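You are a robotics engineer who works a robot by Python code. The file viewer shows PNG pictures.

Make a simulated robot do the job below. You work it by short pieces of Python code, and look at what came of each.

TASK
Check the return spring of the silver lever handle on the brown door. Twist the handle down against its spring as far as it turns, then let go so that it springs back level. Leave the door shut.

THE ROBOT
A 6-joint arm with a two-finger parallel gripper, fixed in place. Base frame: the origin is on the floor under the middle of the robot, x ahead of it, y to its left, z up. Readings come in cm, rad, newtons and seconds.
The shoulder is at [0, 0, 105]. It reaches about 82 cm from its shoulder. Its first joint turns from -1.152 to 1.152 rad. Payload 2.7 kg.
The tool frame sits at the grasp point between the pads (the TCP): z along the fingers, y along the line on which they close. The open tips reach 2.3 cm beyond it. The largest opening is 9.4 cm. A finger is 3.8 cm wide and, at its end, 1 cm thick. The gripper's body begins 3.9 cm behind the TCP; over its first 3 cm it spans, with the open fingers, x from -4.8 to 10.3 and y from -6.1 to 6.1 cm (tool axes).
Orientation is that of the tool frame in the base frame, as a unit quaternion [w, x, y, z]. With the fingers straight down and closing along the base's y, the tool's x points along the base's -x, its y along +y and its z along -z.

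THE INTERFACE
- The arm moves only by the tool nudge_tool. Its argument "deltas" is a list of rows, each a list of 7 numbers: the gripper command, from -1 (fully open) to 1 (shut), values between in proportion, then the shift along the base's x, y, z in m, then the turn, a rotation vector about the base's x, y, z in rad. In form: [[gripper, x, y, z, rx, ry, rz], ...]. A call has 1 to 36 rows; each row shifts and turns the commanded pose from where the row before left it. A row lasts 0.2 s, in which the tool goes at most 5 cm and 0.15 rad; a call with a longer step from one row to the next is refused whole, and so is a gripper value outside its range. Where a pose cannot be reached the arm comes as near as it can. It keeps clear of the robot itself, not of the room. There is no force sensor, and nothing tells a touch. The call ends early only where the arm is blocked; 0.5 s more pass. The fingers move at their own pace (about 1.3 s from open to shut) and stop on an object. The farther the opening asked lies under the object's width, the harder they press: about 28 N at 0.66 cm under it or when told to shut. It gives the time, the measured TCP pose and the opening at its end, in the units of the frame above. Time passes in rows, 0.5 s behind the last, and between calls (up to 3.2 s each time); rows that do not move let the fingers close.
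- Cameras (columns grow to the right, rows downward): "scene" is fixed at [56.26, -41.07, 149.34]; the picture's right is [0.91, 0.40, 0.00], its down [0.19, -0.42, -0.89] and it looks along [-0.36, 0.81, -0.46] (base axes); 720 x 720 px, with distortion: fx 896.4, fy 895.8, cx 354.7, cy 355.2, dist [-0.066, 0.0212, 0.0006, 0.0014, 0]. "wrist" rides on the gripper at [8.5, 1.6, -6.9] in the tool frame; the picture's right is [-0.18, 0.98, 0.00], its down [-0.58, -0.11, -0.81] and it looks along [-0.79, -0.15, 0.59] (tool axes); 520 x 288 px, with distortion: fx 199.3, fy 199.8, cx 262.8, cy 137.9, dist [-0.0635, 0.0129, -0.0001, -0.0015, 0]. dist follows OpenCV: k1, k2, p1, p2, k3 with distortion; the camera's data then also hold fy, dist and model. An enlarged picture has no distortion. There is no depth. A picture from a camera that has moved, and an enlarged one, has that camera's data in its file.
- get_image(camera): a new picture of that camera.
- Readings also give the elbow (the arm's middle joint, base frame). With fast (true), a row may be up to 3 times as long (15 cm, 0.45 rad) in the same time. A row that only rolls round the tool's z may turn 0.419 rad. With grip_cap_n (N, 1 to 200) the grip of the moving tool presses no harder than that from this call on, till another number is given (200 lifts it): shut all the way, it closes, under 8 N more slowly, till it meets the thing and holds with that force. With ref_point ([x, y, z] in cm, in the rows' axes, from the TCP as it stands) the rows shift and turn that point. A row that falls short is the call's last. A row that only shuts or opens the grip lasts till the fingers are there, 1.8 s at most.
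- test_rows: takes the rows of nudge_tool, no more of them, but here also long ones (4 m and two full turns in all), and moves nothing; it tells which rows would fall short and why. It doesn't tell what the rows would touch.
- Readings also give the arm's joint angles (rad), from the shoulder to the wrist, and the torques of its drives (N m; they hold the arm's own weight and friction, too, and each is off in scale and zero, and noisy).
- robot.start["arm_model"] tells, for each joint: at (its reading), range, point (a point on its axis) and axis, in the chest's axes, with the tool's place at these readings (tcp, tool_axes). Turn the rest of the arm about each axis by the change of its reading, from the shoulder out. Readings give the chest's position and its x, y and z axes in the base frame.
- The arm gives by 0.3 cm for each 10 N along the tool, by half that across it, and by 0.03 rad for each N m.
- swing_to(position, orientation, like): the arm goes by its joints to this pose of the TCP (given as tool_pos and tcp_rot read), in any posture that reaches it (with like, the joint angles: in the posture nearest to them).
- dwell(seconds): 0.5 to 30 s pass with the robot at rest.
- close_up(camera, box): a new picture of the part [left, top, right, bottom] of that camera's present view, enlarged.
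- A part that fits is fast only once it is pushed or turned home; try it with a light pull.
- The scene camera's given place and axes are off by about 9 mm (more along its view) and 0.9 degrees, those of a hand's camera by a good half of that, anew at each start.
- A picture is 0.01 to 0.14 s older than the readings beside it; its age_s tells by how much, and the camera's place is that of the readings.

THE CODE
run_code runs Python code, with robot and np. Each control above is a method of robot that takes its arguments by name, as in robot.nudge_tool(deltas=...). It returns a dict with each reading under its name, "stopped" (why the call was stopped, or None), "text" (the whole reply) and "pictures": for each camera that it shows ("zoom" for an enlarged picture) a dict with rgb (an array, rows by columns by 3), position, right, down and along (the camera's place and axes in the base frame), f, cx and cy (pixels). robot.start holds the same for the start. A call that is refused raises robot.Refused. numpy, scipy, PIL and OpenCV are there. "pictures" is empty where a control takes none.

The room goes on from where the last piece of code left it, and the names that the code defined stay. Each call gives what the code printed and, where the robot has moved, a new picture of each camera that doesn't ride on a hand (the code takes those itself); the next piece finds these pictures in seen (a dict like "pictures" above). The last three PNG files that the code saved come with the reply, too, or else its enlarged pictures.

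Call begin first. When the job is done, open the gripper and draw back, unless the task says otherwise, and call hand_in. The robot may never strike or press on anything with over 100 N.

Request:
begin()

```text
The code runs in /workdir/runs/start0.
clock: 0.0
tool_pos: [40.16, -5.09, 116.53]
tcp_rot: [0.001, 0.002, 1.0, -0.001]
grip_width: 9.4
joint angles: [0.007, 0.171, 0.0, 1.562, -0.003, 1.407, -0.005]
joint torques: [0.42, -10.18, -0.18, -6.23, -0.81, 0.05, 0.01]
elbow: [7.99, -0.11, 136.09]
chest position: [-0.01, 0.02, 104.99]
chest axes: [[1.0, 0.0, 0.0], [0.0, 1.0, 0.0], [0.0, 0.0, 1.0]]
at 0 s; pictures: scene
```

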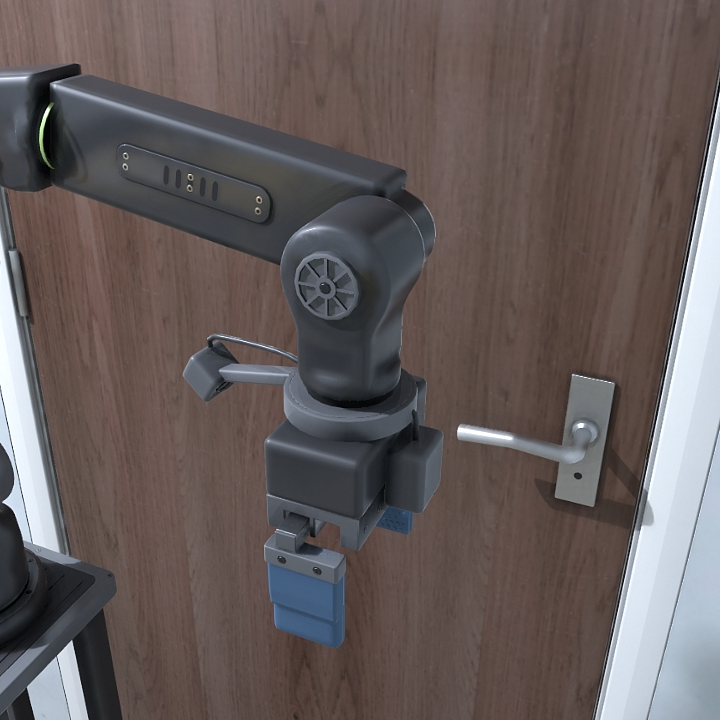

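```python
import pprint
s=robot.start
for k,v in s.items():
    if k!='pictures': print(k, v)
print({k:{a:b for a,b in v.items() if a!='rgb'} for k,v in s['pictures'].items()})
from PIL import Image
w=robot.get_image(camera='wrist')
print(w['text'])
print({k:{a:b for a,b in v.items() if a!='rgb'} for k,v in w['pictures'].items()})
Image.fromarray(w['pictures']['wrist']['rgb']).save('w0.png')
z=robot.close_up(camera='scene',box=[440,340,660,560])
Image.fromarray(z['pictures']['zoom']['rgb']).save('z0.png')
print({k:{a:b for a,b in v.items() if a!='rgb'} for k,v in z['pictures'].items()})
```

```text
stopped None
text clock: 0.0
tool_pos: [40.16, -5.09, 116.53]
tcp_rot: [0.001, 0.002, 1.0, -0.001]
grip_width: 9.4
joint angles: [0.007, 0.171, 0.0, 1.562, -0.003, 1.407, -0.005]
joint torques: [0.42, -10.18, -0.18, -6.23, -0.81, 0.05, 0.01]
elbow: [7.99, -0.11, 136.09]
chest position: [-0.01, 0.02, 104.99]
chest axes: [[1.0, 0.0, 0.0], [0.0, 1.0, 0.0], [0.0, 0.0, 1.0]]
clock 0.0
tool_pos [40.16, -5.09, 116.53]
tcp_rot [0.001, 0.002, 1.0, -0.001]
grip_width 9.4
joint angles [0.007, 0.171, 0.0, 1.562, -0.003, 1.407, -0.005]
joint torques [0.42, -10.18, -0.18, -6.23, -0.81, 0.05, 0.01]
elbow [7.99, -0.11, 136.09]
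chest position [-0.01, 0.02, 104.99]
chest axes [[1.0, 0.0, 0.0], [0.0, 1.0, 0.0], [0.0, 0.0, 1.0]]
arm_model {'at': [0.00698, 0.17052, 0.0, 1.56242, -0.00314, 1.40726, -0.00541], 'range': [[-1.11701, 1.11701], [-1.46608, 2.05949], [0.0, 0.0], [0.03491, 2.56563], [-2.86234, 2.86234], [-2.00713, 2.00713], [-3.00197, 3.00197]], 'point': [[0.0, 0.0, -11.7], [0.0, 0.0, 0.0], [1.63, -0.01, 9.46], [8.21, -0.06, 31.06], [18.77, -0.13, 32.19], [40.21, -5.14, 28.69], [40.22, -5.16, 22.19]], 'axis': [[0.0, 0.0, -1.0], [0.007, 1.0, 0.0], [0.0, 0.0, 0.0], [0.007, 1.0, 0.0], [0.9869, -0.0069, -0.1613], [0.0065, 1.0, -0.003], [0.0015, -0.0031, -1.0]], 'slides': [False, False, False, False, False, False, False], 'tcp': [40.24, -5.2, 11.49], 'tool_axes': [[-1.0, 0.0011, -0.0015], [0.0011, 1.0, -0.0031], [0.0015, -0.0031, -1.0]]}
{'scene': {'position': array([ 56.26, -41.07, 149.34]), 'right': array([0.9146, 0.4044, 0.    ]), 'down': array([ 0.1877, -0.4244, -0.8858]), 'along': array([-0.3582,  0.8101, -0.464 ]), 'f': 896.4, 'cx': 354.7, 'cy': 355.2, 'fy': 895.8, 'dist': array([-0.066 ,  0.0212,  0.0006,  0.0014,  0.    ]), 'model': 'radial', 'age_s': 0.096}, 'wrist': {'position': array([ 31.71,  -3.69, 123.27]), 'right': array([ 0.186 ,  0.9826, -0.0012]), 'down': array([ 0.5798, -0.1087,  0.8075]), 'along': array([ 0.7932, -0.1508, -0.5899]), 'f': 199.3, 'cx': 262.8, 'cy': 137.9, 'fy': 199.8, 'dist': array([-0.0635,  0.0129, -0.0001, -0.0015,  0.    ]), 'model': 'radial', 'age_s': 0.085}}
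taken
{'wrist': {'position': array([ 31.71,  -3.69, 123.27]), 'right': array([ 0.186 ,  0.9826, -0.0012]), 'down': array([ 0.5798, -0.1087,  0.8075]), 'along': array([ 0.7932, -0.1508, -0.5899]), 'f': 199.3, 'cx': 262.8, 'cy': 137.9, 'fy': 199.8, 'dist': array([-0.0635,  0.0129, -0.0001, -0.0015,  0.    ]), 'model': 'radial', 'age_s': 0.085}}
{'zoom': {'position': array([ 56.26, -41.07, 149.34]), 'right': array([0.9146, 0.4044, 0.    ]), 'down': array([ 0.1877, -0.4244, -0.8858]), 'along': array([-0.3582,  0.8101, -0.464 ]), 'f': 2899.3, 'cx': -276.1, 'cy': 50.4, 'age_s': 0.096}}
at 0 s; pictures: w0.png, z0.png
```

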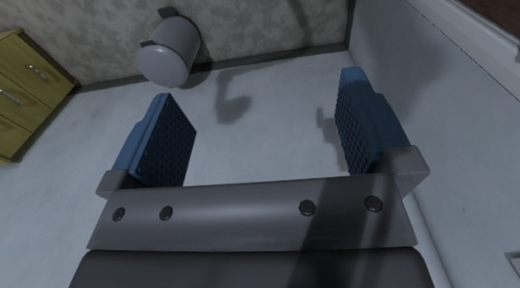

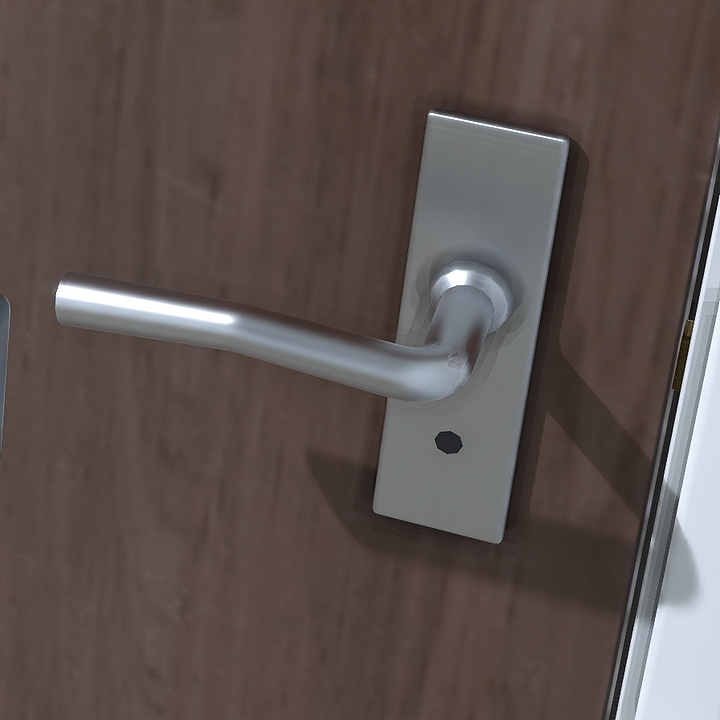

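```python
import cv2
from scipy.spatial.transform import Rotation as Rot
np.set_printoptions(precision=3,suppress=True)
def ray(p,u,v):
    if 'dist' in p and p.get('dist') is not None:
        K=np.array([[p['f'],0,p['cx']],[0,p.get('fy',p['f']),p['cy']],[0,0,1]])
        x,y=cv2.undistortPoints(np.array([[[u,v]]],float),K,np.array(p['dist'],float))[0,0]
    else:
        x,y=(u-p['cx'])/p['f'],(v-p['cy'])/p['f']
    d=np.array(p['along'])+x*np.array(p['right'])+y*np.array(p['down'])
    return np.array(p['position'],float),d/np.linalg.norm(d)
def proj(p,X):
    X=np.atleast_2d(X)-np.array(p['position'])
    c=np.stack([X@p['right'],X@p['down'],X@p['along']],1)
    K=np.array([[p['f'],0,p['cx']],[0,p.get('fy',p['f']),p['cy']],[0,0,1]])
    d=np.array(p['dist'],float) if p.get('dist') is not None else np.zeros(5)
    return cv2.projectPoints(c,np.zeros(3),np.zeros(3),K,d)[0][:,0]
def atz(p,u,v,z):
    o,d=ray(p,u,v); return o+d*(z-o[2])/d[2]
def tri(rs):
    A=np.zeros((3,3));b=np.zeros(3)
    for o,d in rs:
        M=np.eye(3)-np.outer(d,d);A+=M;b+=M@o
    X=np.linalg.solve(A,b)
    return X,[float(np.linalg.norm(np.cross(X-o,d))) for o,d in rs]
def q2R(q): return Rot.from_quat([q[1],q[2],q[3],q[0]])
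def R2q(R):
    q=R.as_quat(); return [q[3],q[0],q[1],q[2]]
Z0=z['pictures']['zoom']
for a,b,zz in [((431,112),(568,138),110),((375,513),(501,543),96),((60,300),(420,372),103)]:
    A=atz(Z0,*a,zz);B=atz(Z0,*b,zz);print(A,B,B-A,np.degrees(np.arctan2(*(B-A)[[1,0]])))
def mkrows(p0,R0,p1,R1,g,step=3.0,astep=0.12):
    dp=(np.array(p1)-np.array(p0));rv=(R1*R0.inv()).as_rotvec()
    n=int(max(1,np.ceil(np.linalg.norm(dp)/step),np.ceil(np.linalg.norm(rv)/astep)))
    return [[g,*(dp/n/100),*(rv/n)] for _ in range(n)]
cur_p=np.array(s['tool_pos']);cur_R=q2R(s['tcp_rot'])
Rh=Rot.from_matrix(np.array([[-1,0,0],[0,0,1],[0,1,0]]).T)
rows=mkrows(cur_p,cur_R,[40,5,110],Rh,-1)
print(len(rows));print(robot.test_rows(deltas=rows)['text'])
```

```text
[ 45.574  32.238 110.   ] [ 49.346  32.278 110.   ] [3.772 0.04  0.   ] 0.6096032275732713
[45.434 32.349 96.   ] [49.214 32.398 96.   ] [3.78  0.049 0.   ] 0.7464758135753055
[ 36.016  29.303 103.   ] [ 46.552  29.819 103.   ] [10.536  0.517  0.   ] 2.80721061841816
14
every row is in reach
at 0 s; pictures: scene
```

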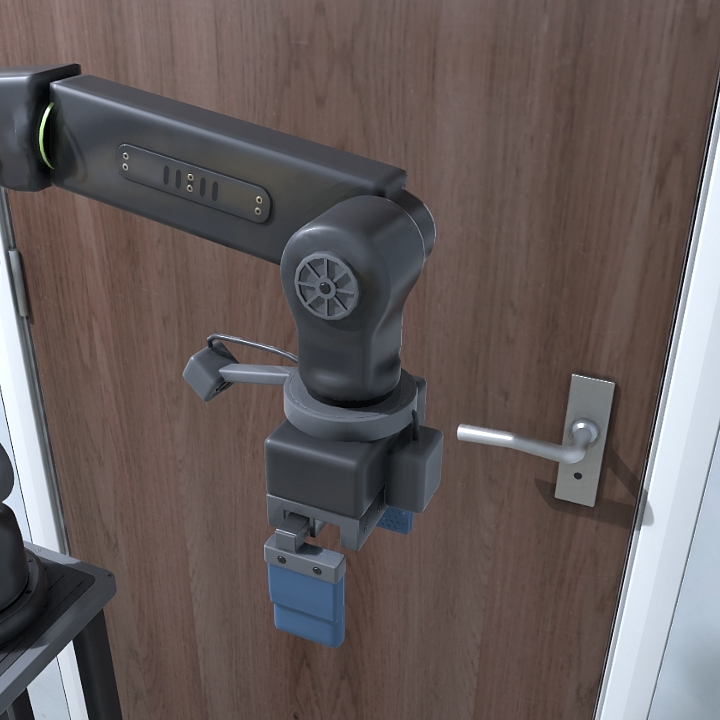

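```python
def show(r):
    print({k:r[k] for k in ['clock','tool_pos','tcp_rot','grip_width','joint angles','joint torques','stopped']})
def go(p1,R1,g,step=3.0,astep=0.12,**kw):
    global cur_p,cur_R,last
    rows=mkrows(cur_p,cur_R,p1,R1,g,step,astep)
    r=robot.nudge_tool(deltas=rows,**kw)
    cur_p=np.array(p1,float);cur_R=R1;last=r
    show(r)
    print('err',np.array(r['tool_pos'])-cur_p,(q2R(r['tcp_rot'])*cur_R.inv()).as_rotvec())
    return r
def wpic(name,scale=2):
    w=robot.get_image(camera='wrist')['pictures']['wrist']
    im=Image.fromarray(w['rgb']);im.resize((im.width*scale,im.height*scale),Image.LANCZOS).save(name)
    return w
r=go([40,5,108],Rh,-1)
W1=wpic('w1.png')
```

```text
{'clock': 3.3, 'tool_pos': [40.09, 4.94, 108.05], 'tcp_rot': [0.002, 0.001, 0.707, 0.707], 'grip_width': 9.4, 'joint angles': [0.278, 0.553, 0.0, 1.742, 1.388, 1.775, -0.747], 'joint torques': [0.74, -11.92, -0.14, -3.78, 1.06, 1.14, -0.02], 'stopped': None}
err [ 0.09 -0.06  0.05] [ 0.    -0.001 -0.004]
at 3 s; pictures: scene, w1.png
```

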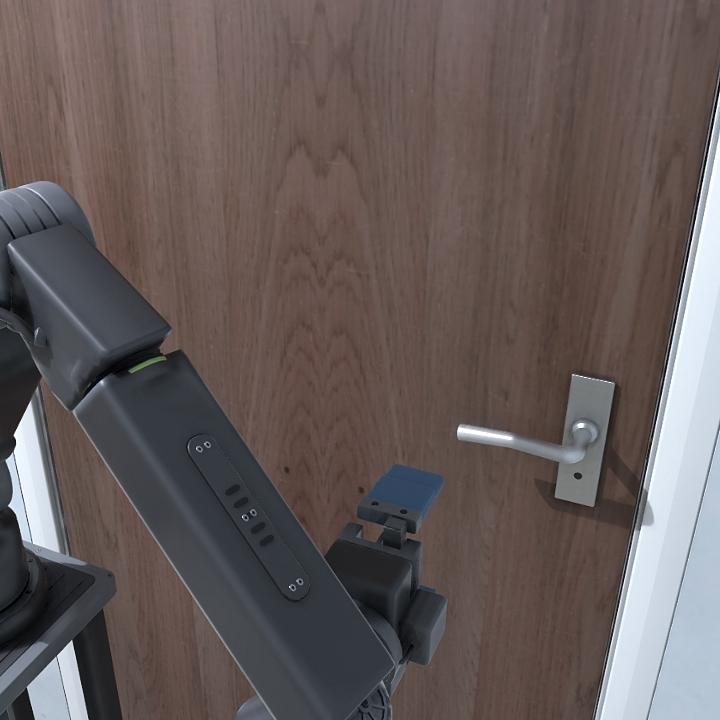

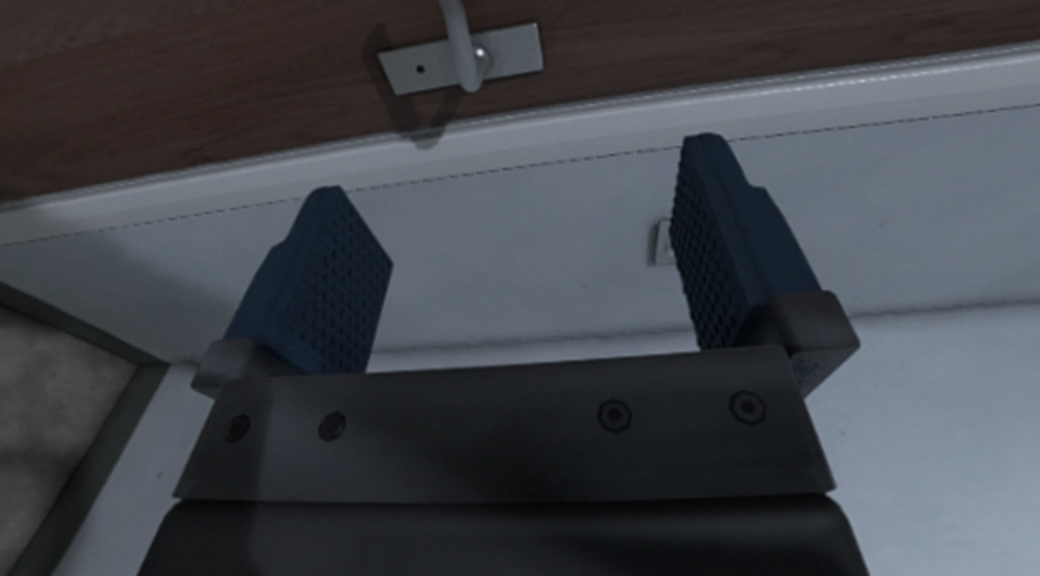

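```python
sc={'TL':(431,111),'TR':(569,137),'BL':(374,513),'BR':(502,544),'key':(448.5,442)}
wr={'TL':(537,23),'TR':(543,69),'BL':(378,53),'BR':(396,95),'key':(420,69)}
for k in sc:
    u,v=wr[k]
    print(k,tri([ray(Z0,*sc[k]),ray(W1,(u+.5)/2-.5,(v+.5)/2-.5)]))
```

```text
TL (array([ 45.365,  35.108, 108.198]), [0.3464614864682718, 0.3464614864682842])
TR (array([ 49.35 ,  35.06 , 108.166]), [0.4227119579855108, 0.42271195798552597])
BL (array([45.135, 34.957, 93.727]), [0.3300310291695656, 0.33003102916957816])
BR (array([49.149, 34.836, 93.737]), [0.40719730689521466, 0.40719730689519534])
key (array([47.157, 34.825, 97.018]), [0.41289866516292417, 0.4128986651629508])
at 3 s; pictures: none, as the robot has not moved
```

```python
r=go([33,16,103],Rh,-1)
W2=wpic('w2.png')
zz=robot.close_up(camera='wrist',box=[180,0,330,150]);ZW2=zz['pictures']['zoom'];Image.fromarray(ZW2['rgb']).save('zw2.png');print(ZW2['rgb'].shape)
```

```text
{'clock': 4.8, 'tool_pos': [33.04, 15.82, 102.85], 'tcp_rot': [0.004, 0.001, 0.706, 0.708], 'grip_width': 9.4, 'joint angles': [0.037, 0.52, 0.0, 2.086, 1.546, 1.588, -1.042], 'joint torques': [0.24, -10.53, -0.11, -3.27, 0.69, 1.31, 0.04], 'stopped': None}
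err [ 0.04 -0.18 -0.15] [ 0.003 -0.004 -0.007]
(289, 520, 3)
at 5 s; pictures: scene, w2.png, zw2.png
```

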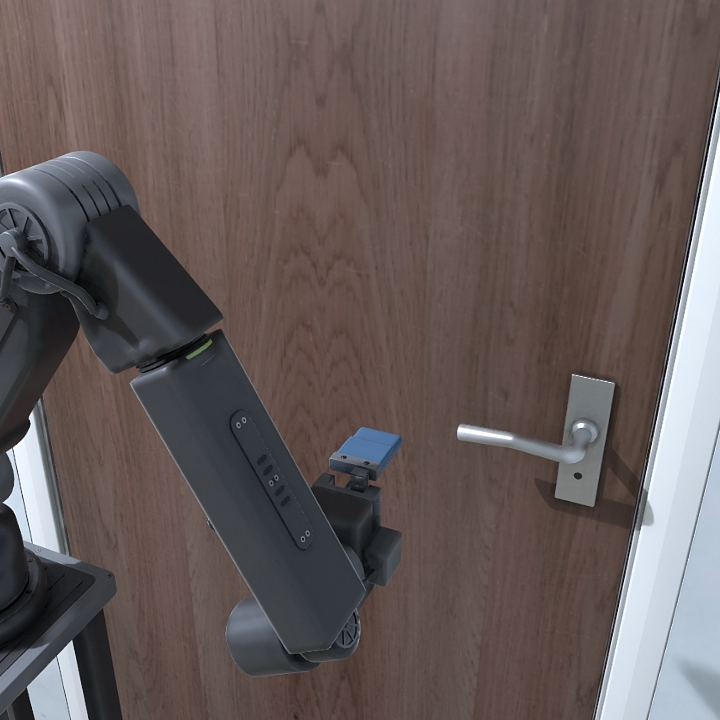

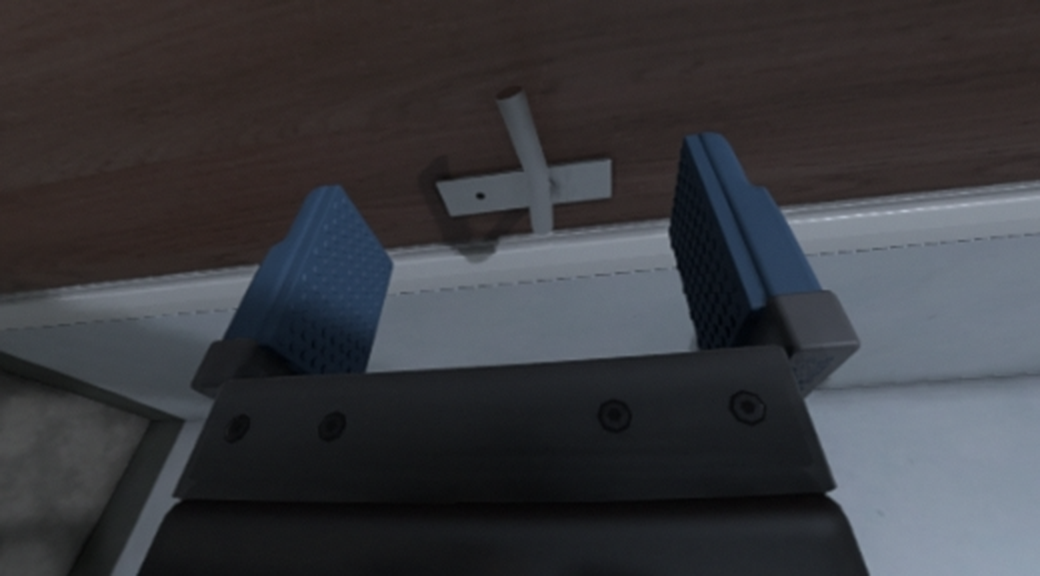

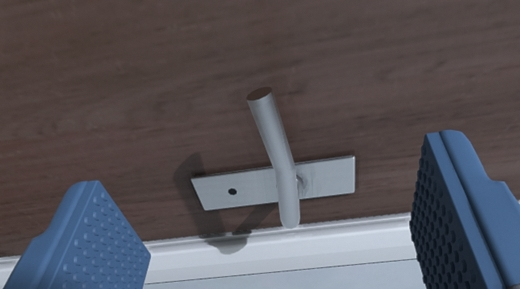

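```python
def wzoom(name,pts,half=45,scale=2):
    w=robot.get_image(camera='wrist')['pictures']['wrist']
    uv=proj(w,np.array(pts,float)); c=(uv.min(0)+uv.max(0))/2
    hw=half*520/288
    box=[int(max(0,c[0]-hw)),int(max(0,c[1]-half)),int(min(520,c[0]+hw)),int(min(288,c[1]+half))]
    p=robot.close_up(camera='wrist',box=box)['pictures']['zoom']
    im=Image.fromarray(p['rgb']);im.resize((im.width*scale,im.height*scale),Image.LANCZOS).save(name)
    return p
pts=[[35.5,30,102.3],[47,30,102.3],[47,35,108],[47,35,94]]
A2=wzoom('a2.png',pts,50)
r=go([35,18,113],Rh,-1)
A3=wzoom('a3.png',pts,50)
r=go([35,18,94],Rh,-1)
A4=wzoom('a4.png',pts,50)
```

```text
{'clock': 6.1, 'tool_pos': [35.01, 17.87, 113.04], 'tcp_rot': [0.003, 0.0, 0.707, 0.707], 'grip_width': 9.4, 'joint angles': [-0.016, 0.283, 0.0, 1.979, 1.585, 1.555, -0.695], 'joint torques': [-0.03, -9.3, -0.19, -4.85, 1.3, 1.0, 0.03], 'stopped': None}
err [ 0.01 -0.13  0.04] [ 0.    -0.004 -0.004]
{'clock': 7.8, 'tool_pos': [35.03, 17.84, 93.89], 'tcp_rot': [0.004, -0.001, 0.706, 0.709], 'grip_width': 9.4, 'joint angles': [-0.017, 0.831, 0.0, 1.95, 1.593, 1.567, -1.215], 'joint torques': [0.32, -12.61, -0.1, -1.96, 0.61, 1.3, -0.04], 'stopped': None}
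err [ 0.03 -0.16 -0.11] [ 0.004 -0.007 -0.004]
at 8 s; pictures: scene, a2.png, a3.png, a4.png
```

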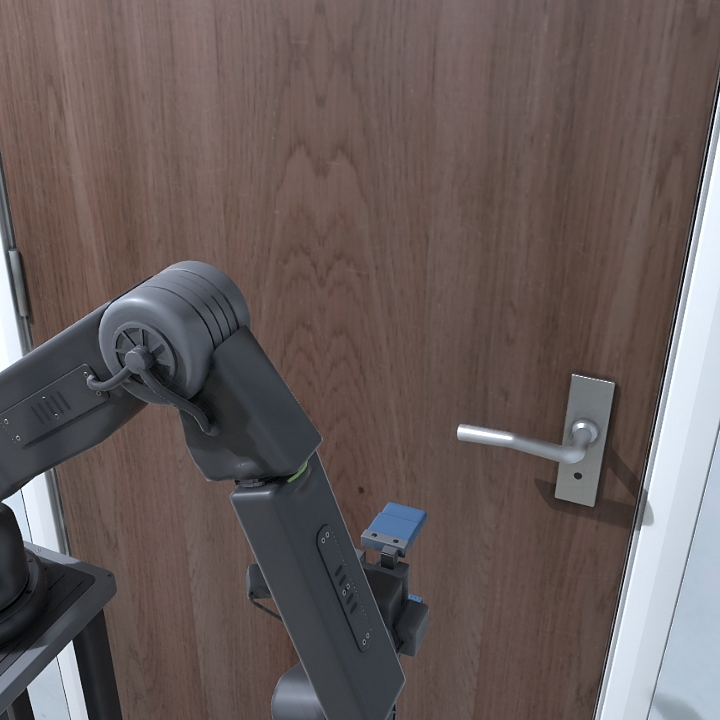

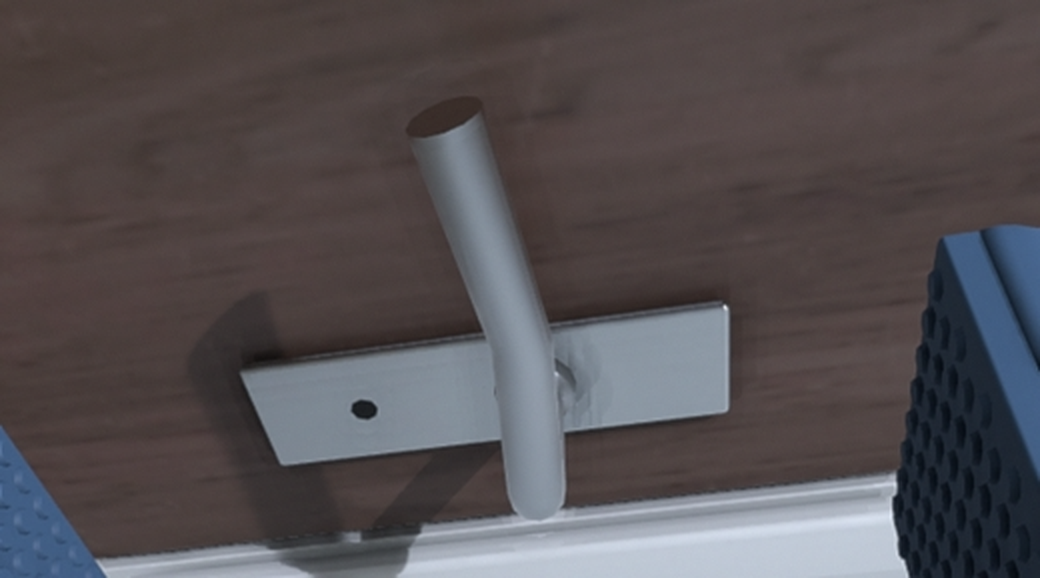

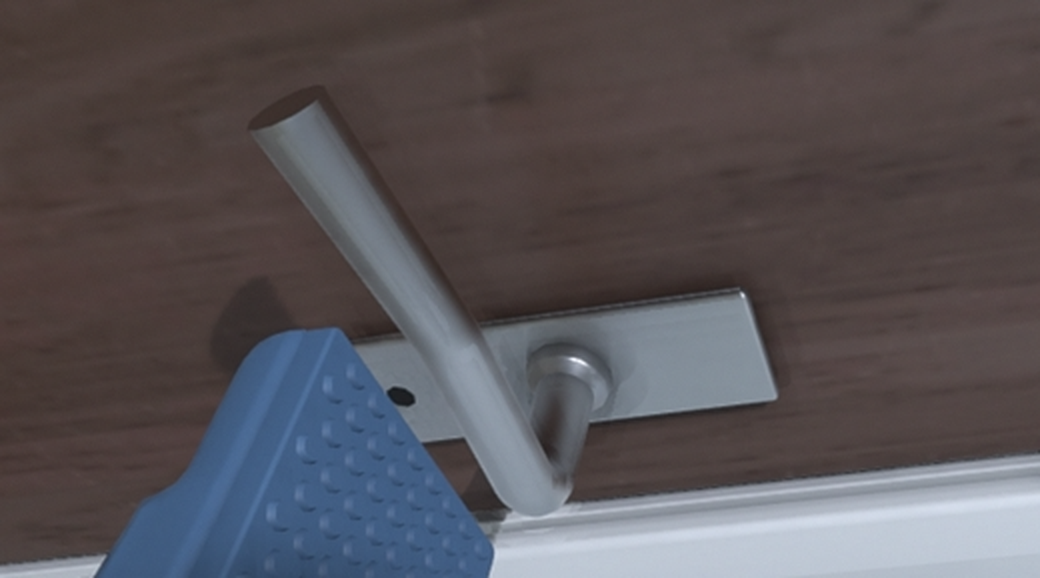

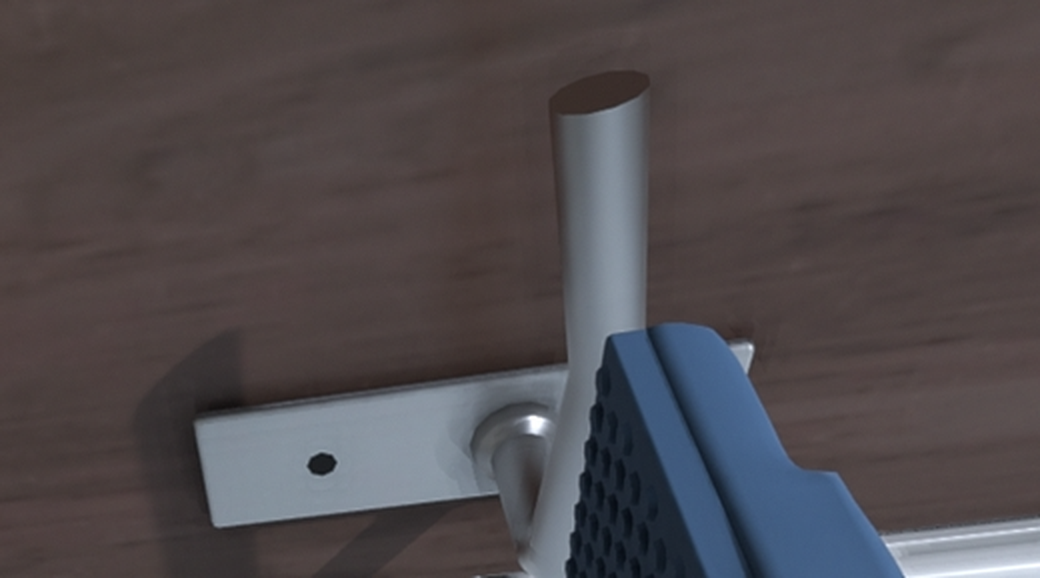

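```python
h=lambda u,v:((u+.5)/2-.5,(v+.5)/2-.5)
obs={'tip':[(A2,444.5,116.5),(A3,287,108),(A4,599.5,92.5)],
'key':[(A2,364.5,409.5),(A3,400.5,396.5),(A4,321.5,464)],
'TL':[(A2,728,304),(A3,743,290),(A4,754,343)],
'TR':[(A2,729,412),(A3,778,400)],
'BL':[(A2,241,372),(A4,194,419)],
'BR':[(A2,282,466),(A4,215,528)],
'rose':[(A3,570,385),(A4,521,445)],
}
sc['tip']=(62,299);sc['rose']=(473,297)
for k,o in obs.items():
    rs=[ray(p,*h(u,v)) for p,u,v in o]
    X,e=tri(rs);X2,e2=tri(rs+[ray(Z0,*sc[k])])
    print(k,X,np.round(e,2),'| with scene',X2,np.round(e2,2))
```

```text
tip [ 36.274  30.975 101.307] [0.05 0.14 0.17] | with scene [ 36.013  30.793 101.507] [0.24 0.02 0.4  0.64]
key [47.811 35.605 96.067] [0.   0.16 0.16] | with scene [47.247 35.199 96.427] [0.26 0.02 0.49 0.73]
TL [ 45.808  35.648 107.558] [0.01 0.18 0.19] | with scene [ 45.479  35.47  107.704] [0.23 0.07 0.43 0.67]
TR [ 49.89   35.56  107.543] [0.07 0.07] | with scene [ 49.322  35.219 107.833] [0.42 0.19 0.61]
BL [45.849 35.82  92.626] [0.04 0.04] | with scene [45.198 35.342 93.06 ] [0.24 0.44 0.68]
BR [49.868 35.594 92.617] [0.07 0.07] | with scene [49.212 35.244 93.054] [0.26 0.49 0.74]
rose [ 47.841  35.164 101.664] [0.11 0.11] | with scene [ 47.397  34.988 101.976] [0.17 0.51 0.66]
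at 8 s; pictures: none, as the robot has not moved
```

```python
Ry=lambda a:Rot.from_rotvec([0,np.radians(a),0])
pts=[[36,31,101.5],[47.5,31,101.5],[47.5,35.5,107.7],[47.5,35.5,92.8]]
print(robot.test_rows(deltas=mkrows(cur_p,cur_R,[43,19,108],Ry(90)*Rh,-1))['text'])
print(robot.test_rows(deltas=mkrows(cur_p,cur_R,[43,19,108],Ry(90)*Rh,-1)+mkrows([43,19,108],Ry(90)*Rh,[50,19,106],Ry(170)*Rh,-1))['text'])
r=go([43,19,108],Ry(90)*Rh,-1)
A5=wzoom('a5.png',pts,60)
```

```text
every row is in reach
every row is in reach
{'clock': 11.0, 'tool_pos': [43.09, 18.89, 108.04], 'tcp_rot': [-0.498, 0.501, 0.502, 0.499], 'grip_width': 9.4, 'joint angles': [-0.037, 0.579, 0.0, 1.686, 1.59, 1.539, 0.873], 'joint torques': [0.15, -12.98, -0.12, -4.74, 1.18, 1.07, -0.07], 'stopped': None}
err [ 0.09 -0.11  0.04] [-0.006 -0.002  0.   ]
at 11 s; pictures: scene, a5.png
```

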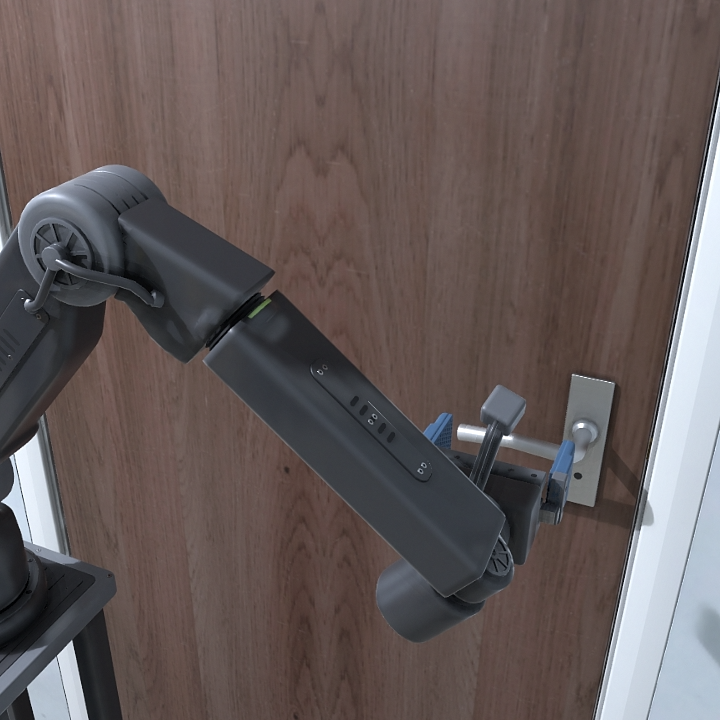

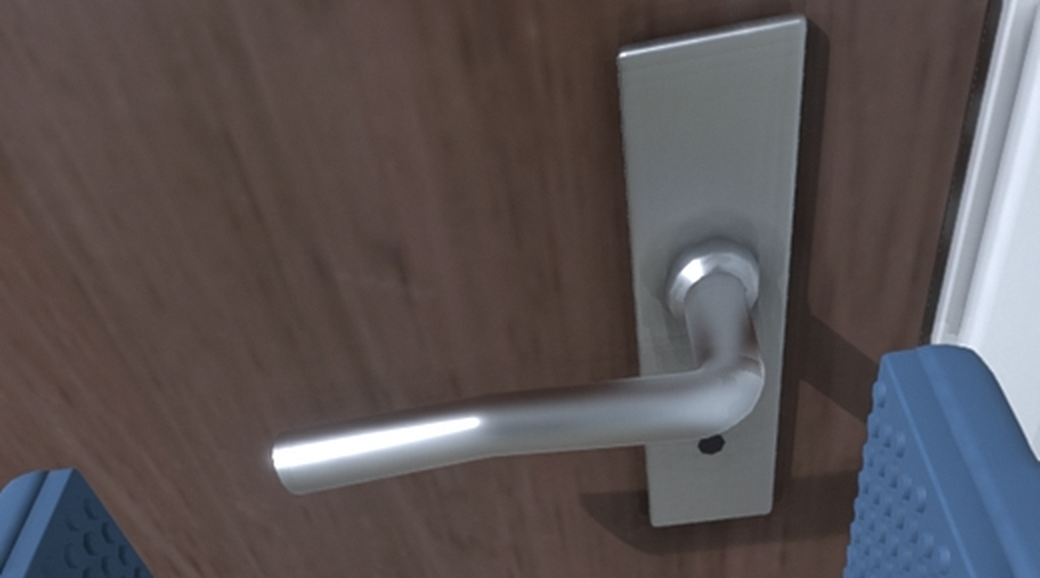

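```python
r=go([51,19,106],Ry(160)*Rh,-1)
A6=wzoom('a6.png',pts,65)
```

```text
{'clock': 13.6, 'tool_pos': [51.1, 18.85, 105.92], 'tcp_rot': [0.696, -0.696, -0.123, -0.125], 'grip_width': 9.4, 'joint angles': [-0.031, 0.815, 0.0, 1.323, 1.588, 1.541, 2.222], 'joint torques': [0.24, -17.2, -0.18, -5.17, 1.51, 0.7, -0.11], 'stopped': None}
err [ 0.1  -0.15 -0.08] [ 0.    -0.004 -0.003]
at 14 s; pictures: scene, a6.png
```

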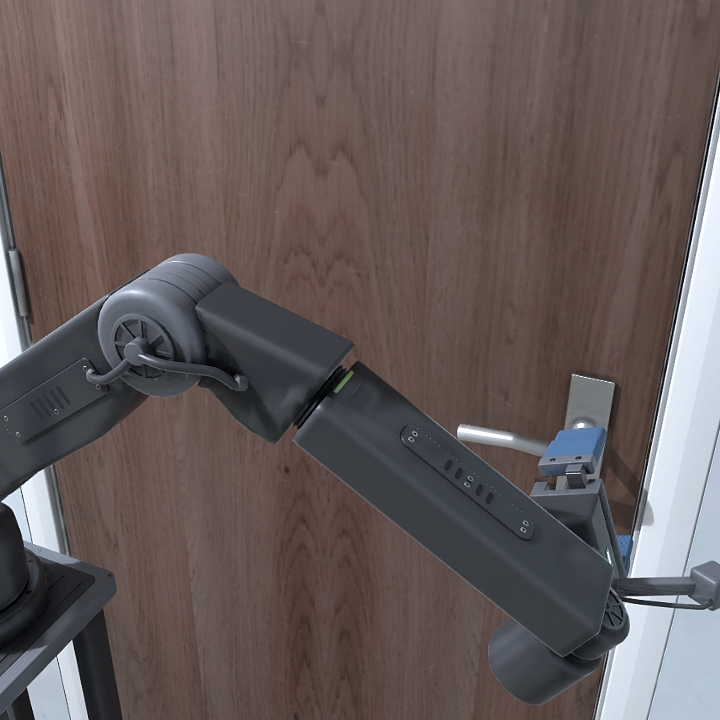

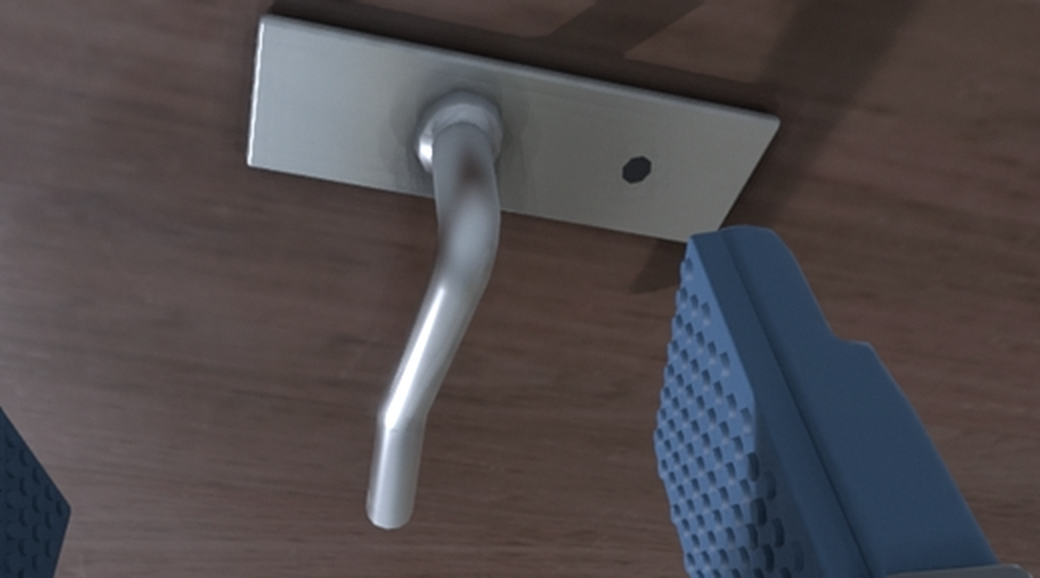

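```python
from scipy.optimize import least_squares
obs['key']+= [(A5,711,443),(A6,636.5,169.5)]
obs['TL']+= [(A5,618,53),(A6,248,165)]
obs['TR']+= [(A5,806,16),(A6,261,17)]
obs['BL']+= [(A5,651,527)]
obs['BR']+= [(A5,772,513),(A6,780,120)]
obs['rose']+= [(A5,714,285),(A6,460,137)]
obs['tip']+= [(A5,284,464),(A6,389,513)]
obs['kink']=[(A2,517,342),(A3,452,350),(A5,486,426),(A6,403,419)]
sc['kink']=(239,329)
keys=list(obs)
def corr(p,d):
    B=np.array([p['right'],p['down'],p['along']]).T
    B2=B@Rot.from_rotvec(d[3:]).as_matrix()
    q=dict(p);q['position']=np.array(p['position'])+B@d[:3];q['right'],q['down'],q['along']=B2.T
    return q
def res(x,verbose=False):
    dw,ds=x[:6],x[6:12];out=[]
    for i,k in enumerate(keys):
        X=x[12+3*i:15+3*i];sg=3 if k in('rose','kink') else 1.2
        e=[]
        for p,u,v in obs[k]:
            e+=list((proj(corr(p,dw),X)[0]-h(u,v))/sg)
        e+=list((proj(corr(Z0,ds),X)[0]-sc[k])/(2*sg))
        if verbose: print(k,X,np.round(e,1))
        out+=e
    out+=list(dw[:3]/0.35)+list(dw[3:]/0.006)+list(ds[:3]/0.7)+list(ds[3:]/0.011)
    return np.array(out)
x0=np.concatenate([np.zeros(12)]+[tri([ray(p,*h(u,v)) for p,u,v in obs[k]])[0] for k in keys])
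sol=least_squares(res,x0);res(sol.x,True);print(sol.x[:12],sol.cost)
DW,DS=sol.x[:6],sol.x[6:12]
P={k:sol.x[12+3*i:15+3*i] for i,k in enumerate(keys)}
print(np.sqrt(np.diag(np.linalg.inv(sol.jac.T@sol.jac))))
```

```text
tip [ 36.064  31.173 101.613] [ 0.7  1.  -1.4  0.4  0.3 -1.5  2.1  0.1 -1.  -0.5 -0.4 -0.3]
key [47.681 35.973 96.412] [ 0.   0.1  0.2  0.1 -0.4 -0.6  0.3 -0.  -0.4  0.6  0.7  0.3]
TL [ 45.628  36.17  107.892] [-0.1  0.6  0.3  0.8 -0.6 -0.9  0.3  0.2 -0.2 -0.1 -0.8 -0.7]
TR [ 49.786  36.137 107.904] [-0.3 -0.1  0.2 -0.5  0.2  0.4 -0.7  0.3  0.5  0.1]
BL [45.585 36.017 92.993] [-0.3 -0.   0.1  0.3  0.4 -0.6 -0.6  0. ]
BR [49.778 36.052 92.977] [ 0.3  0.1 -0.2 -0.4  0.2 -0.9  0.1  0.9  0.7  0.5]
rose [ 47.779  35.747 101.999] [ 0.3 -0.3 -0.4  0.   0.3  0.3 -0.6  0.3  0.2  0.1]
kink [ 41.65   30.568 102.357] [ 0.9  1.  -0.8 -1.   0.4  0.4 -0.3 -0.8 -0.5 -0.1]
[ 0.44  -0.284  0.076  0.005 -0.    -0.015 -0.294 -0.285 -1.28  -0.005
  0.007 -0.001] 21.06116097040796
[0.102 0.274 0.204 0.004 0.003 0.002 0.52  0.491 0.463 0.006 0.006 0.005
 0.037 0.333 0.03  0.04  0.349 0.042 0.036 0.345 0.035 0.039 0.351 0.039
 0.056 0.354 0.056 0.046 0.352 0.05  0.085 0.371 0.092 0.083 0.356 0.088]
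at 14 s; pictures: none, as the robot has not moved
```

```python
Rg=Ry(-7.5)*Rh
G=np.array([38.6,30.9,101.95]);S=np.array([47.7,30.9,102.0])
r=go([38.6,21,101.95],Rg,-1)
def arc(a): return S+Ry(-a).apply(G-S),Ry(-a)*Rg
rows=mkrows(cur_p,cur_R,G,Rg,-1)
for a in range(0,80,10): rows+=mkrows(*arc(a),*arc(a+10),1,astep=0.2)
print(robot.test_rows(deltas=rows)['text'])
def overlay(p,name,ang=0,scale=2,d=None):
    q=corr(p,DW if d is None else d)
    im=Image.fromarray(p['rgb']);im=np.array(im.resize((im.width*scale,im.height*scale),Image.LANCZOS))
    L=np.array([[47.7,35.7,102],[47.7,30.9,102],P['kink'],P['tip']])
    L=S+Ry(-ang).apply(L-S)
    uv=(proj(q,L)+.5)*scale-.5
    cv2.polylines(im,[uv.astype(np.int32)],False,(255,0,0),1)
    Image.fromarray(im).save(name)
w=robot.get_image(camera='wrist')['pictures']['wrist'];overlay(w,'w.png')
```

```text
{'clock': 19.0, 'tool_pos': [38.58, 20.85, 101.99], 'tcp_rot': [0.048, -0.049, 0.705, 0.705], 'grip_width': 9.4, 'joint angles': [-0.086, 0.641, 0.0, 1.864, 1.639, 1.518, -1.073], 'joint torques': [0.05, -13.22, -0.39, -3.54, 1.12, 1.11, 0.04], 'stopped': None}
err [-0.02 -0.15  0.04] [-0.    -0.006  0.001]
every row is in reach
at 19 s; pictures: scene, w.png
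```

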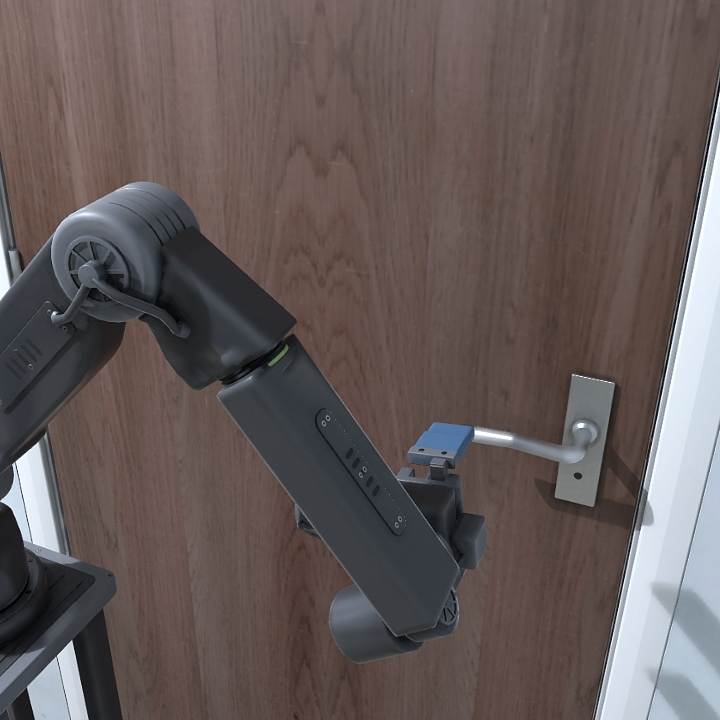

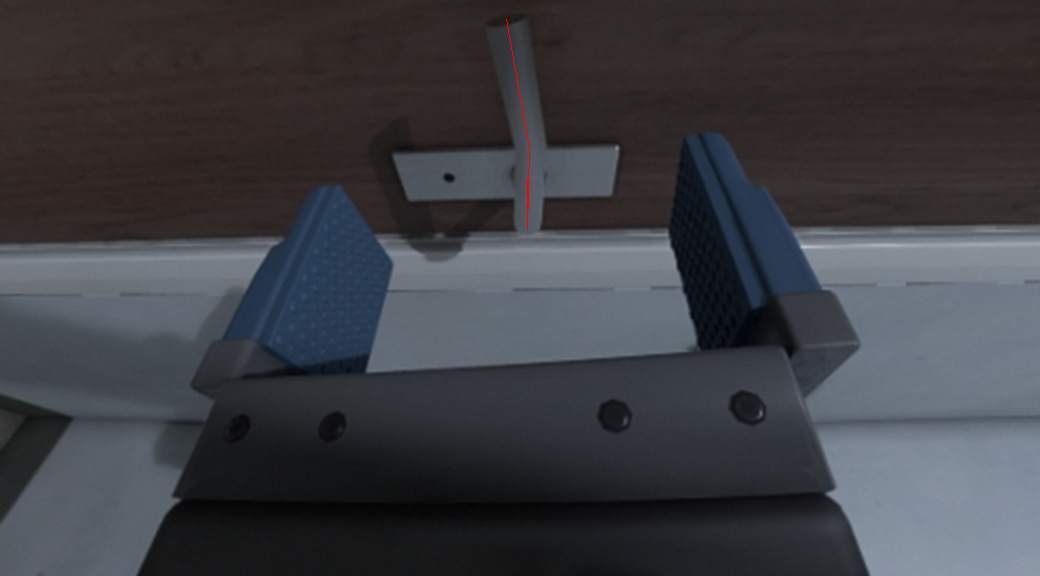

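```python
r=go(G+[0,-3,0],Rg,-1,step=2)
r=go(G,Rg,-1,step=1)
w=robot.get_image(camera='wrist')['pictures']['wrist'];overlay(w,'w.png')
Rm=q2R(r['tcp_rot']);pm=np.array(r['tool_pos'])
tips=pm+Rm.apply(np.array([[1.9,4.7,2.3],[-1.9,4.7,2.3],[1.9,-4.7,2.3],[-1.9,-4.7,2.3],[0,0,0]]))
print(proj(corr(w,DW),tips)*2+.5, proj(w,tips)*2+.5)
def szoom(name,box=[420,340,680,600]):
    p=robot.close_up(camera='scene',box=box)['pictures']['zoom'];Image.fromarray(p['rgb']).save(name);return p
Zs=szoom('zs.png')
```

```text
{'clock': 20.2, 'tool_pos': [38.55, 27.84, 101.98], 'tcp_rot': [0.048, -0.047, 0.706, 0.705], 'grip_width': 9.4, 'joint angles': [-0.244, 0.661, 0.0, 1.817, 1.763, 1.421, -1.056], 'joint torques': [-0.01, -13.4, -0.15, -4.39, 1.16, 1.16, 0.0], 'stopped': None}
err [-0.05 -0.06  0.03] [-0.001 -0.004 -0.002]
{'clock': 21.1, 'tool_pos': [38.67, 30.77, 102.08], 'tcp_rot': [0.048, -0.047, 0.706, 0.705], 'grip_width': 9.4, 'joint angles': [-0.311, 0.677, 0.0, 1.784, 1.813, 1.375, -1.047], 'joint torques': [0.21, -13.6, -0.27, -4.47, 1.14, 1.12, 0.05], 'stopped': None}
err [ 0.07 -0.13  0.13] [-0.001 -0.004 -0.002]
[[676.4   141.348]
 [663.428 237.359]
 [349.187 186.67 ]
 [401.933 264.696]
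 [513.465 271.06 ]] [[689.463 127.451]
 [674.704 225.044]
 [363.153 178.093]
 [413.971 256.839]
 [528.983 259.034]]
at 21 s; pictures: scene, w.png, zs.png
```

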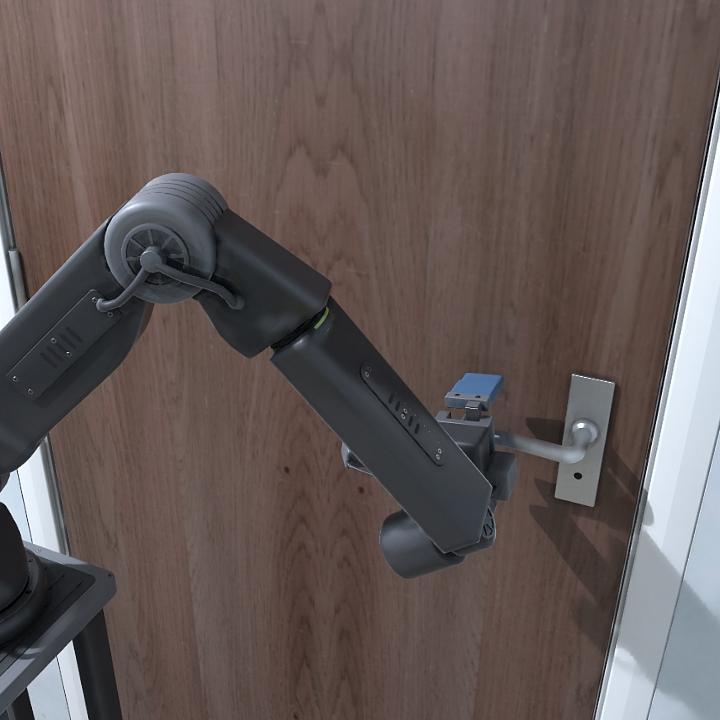

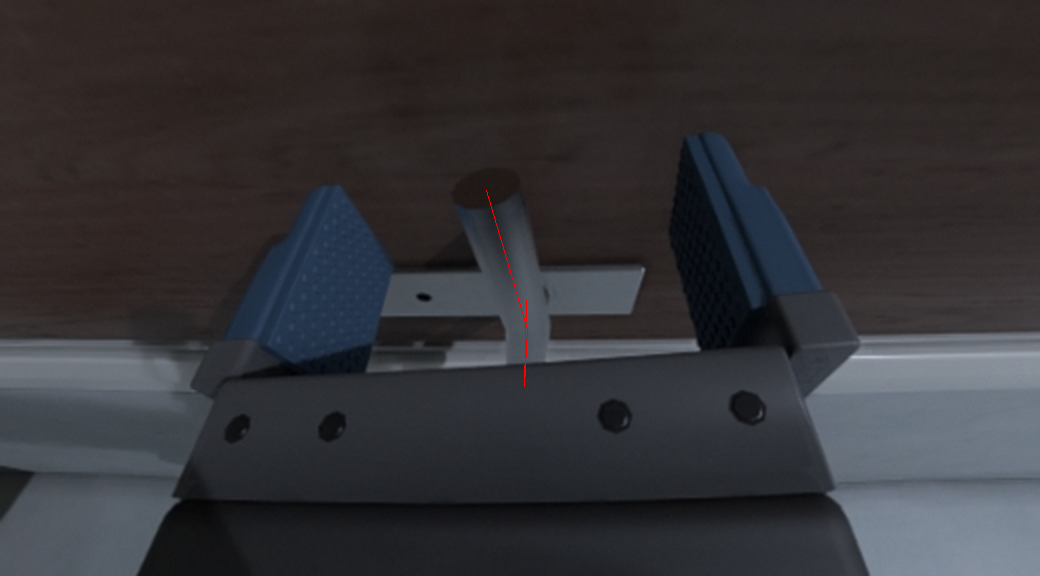

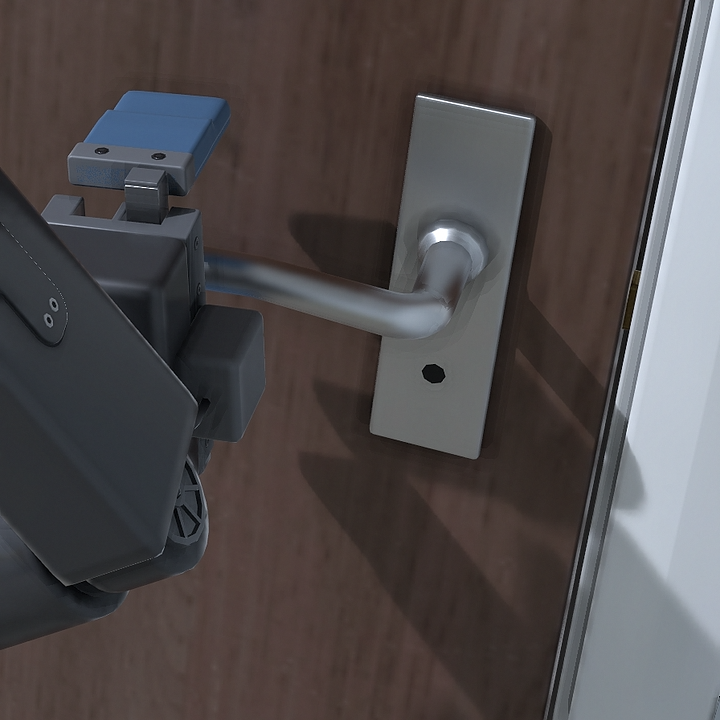

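```python
r=robot.nudge_tool(deltas=[[1,0,0,0,0,0,0]],grip_cap_n=25);show(r)
r=robot.dwell(seconds=0.7);show(r)
w=robot.get_image(camera='wrist')['pictures']['wrist'];overlay(w,'w.png');Wg=w
Zs=szoom('zs.png');Zg=Zs
```

```text
{'clock': 24.2, 'tool_pos': [38.55, 30.82, 102.0], 'tcp_rot': [0.051, -0.051, 0.706, 0.705], 'grip_width': 1.58, 'joint angles': [-0.309, 0.681, 0.0, 1.782, 1.813, 1.377, -1.058], 'joint torques': [0.26, -18.75, -0.08, -5.33, 2.2, 2.63, 0.18], 'stopped': None}
{'clock': 24.9, 'tool_pos': [38.55, 30.82, 102.0], 'tcp_rot': [0.05, -0.051, 0.706, 0.705], 'grip_width': 1.58, 'joint angles': [-0.309, 0.681, 0.0, 1.782, 1.812, 1.377, -1.058], 'joint torques': [0.19, -19.43, -0.36, -6.58, 2.69, 3.2, 0.16], 'stopped': None}
at 25 s; pictures: scene, w.png, zs.png
```

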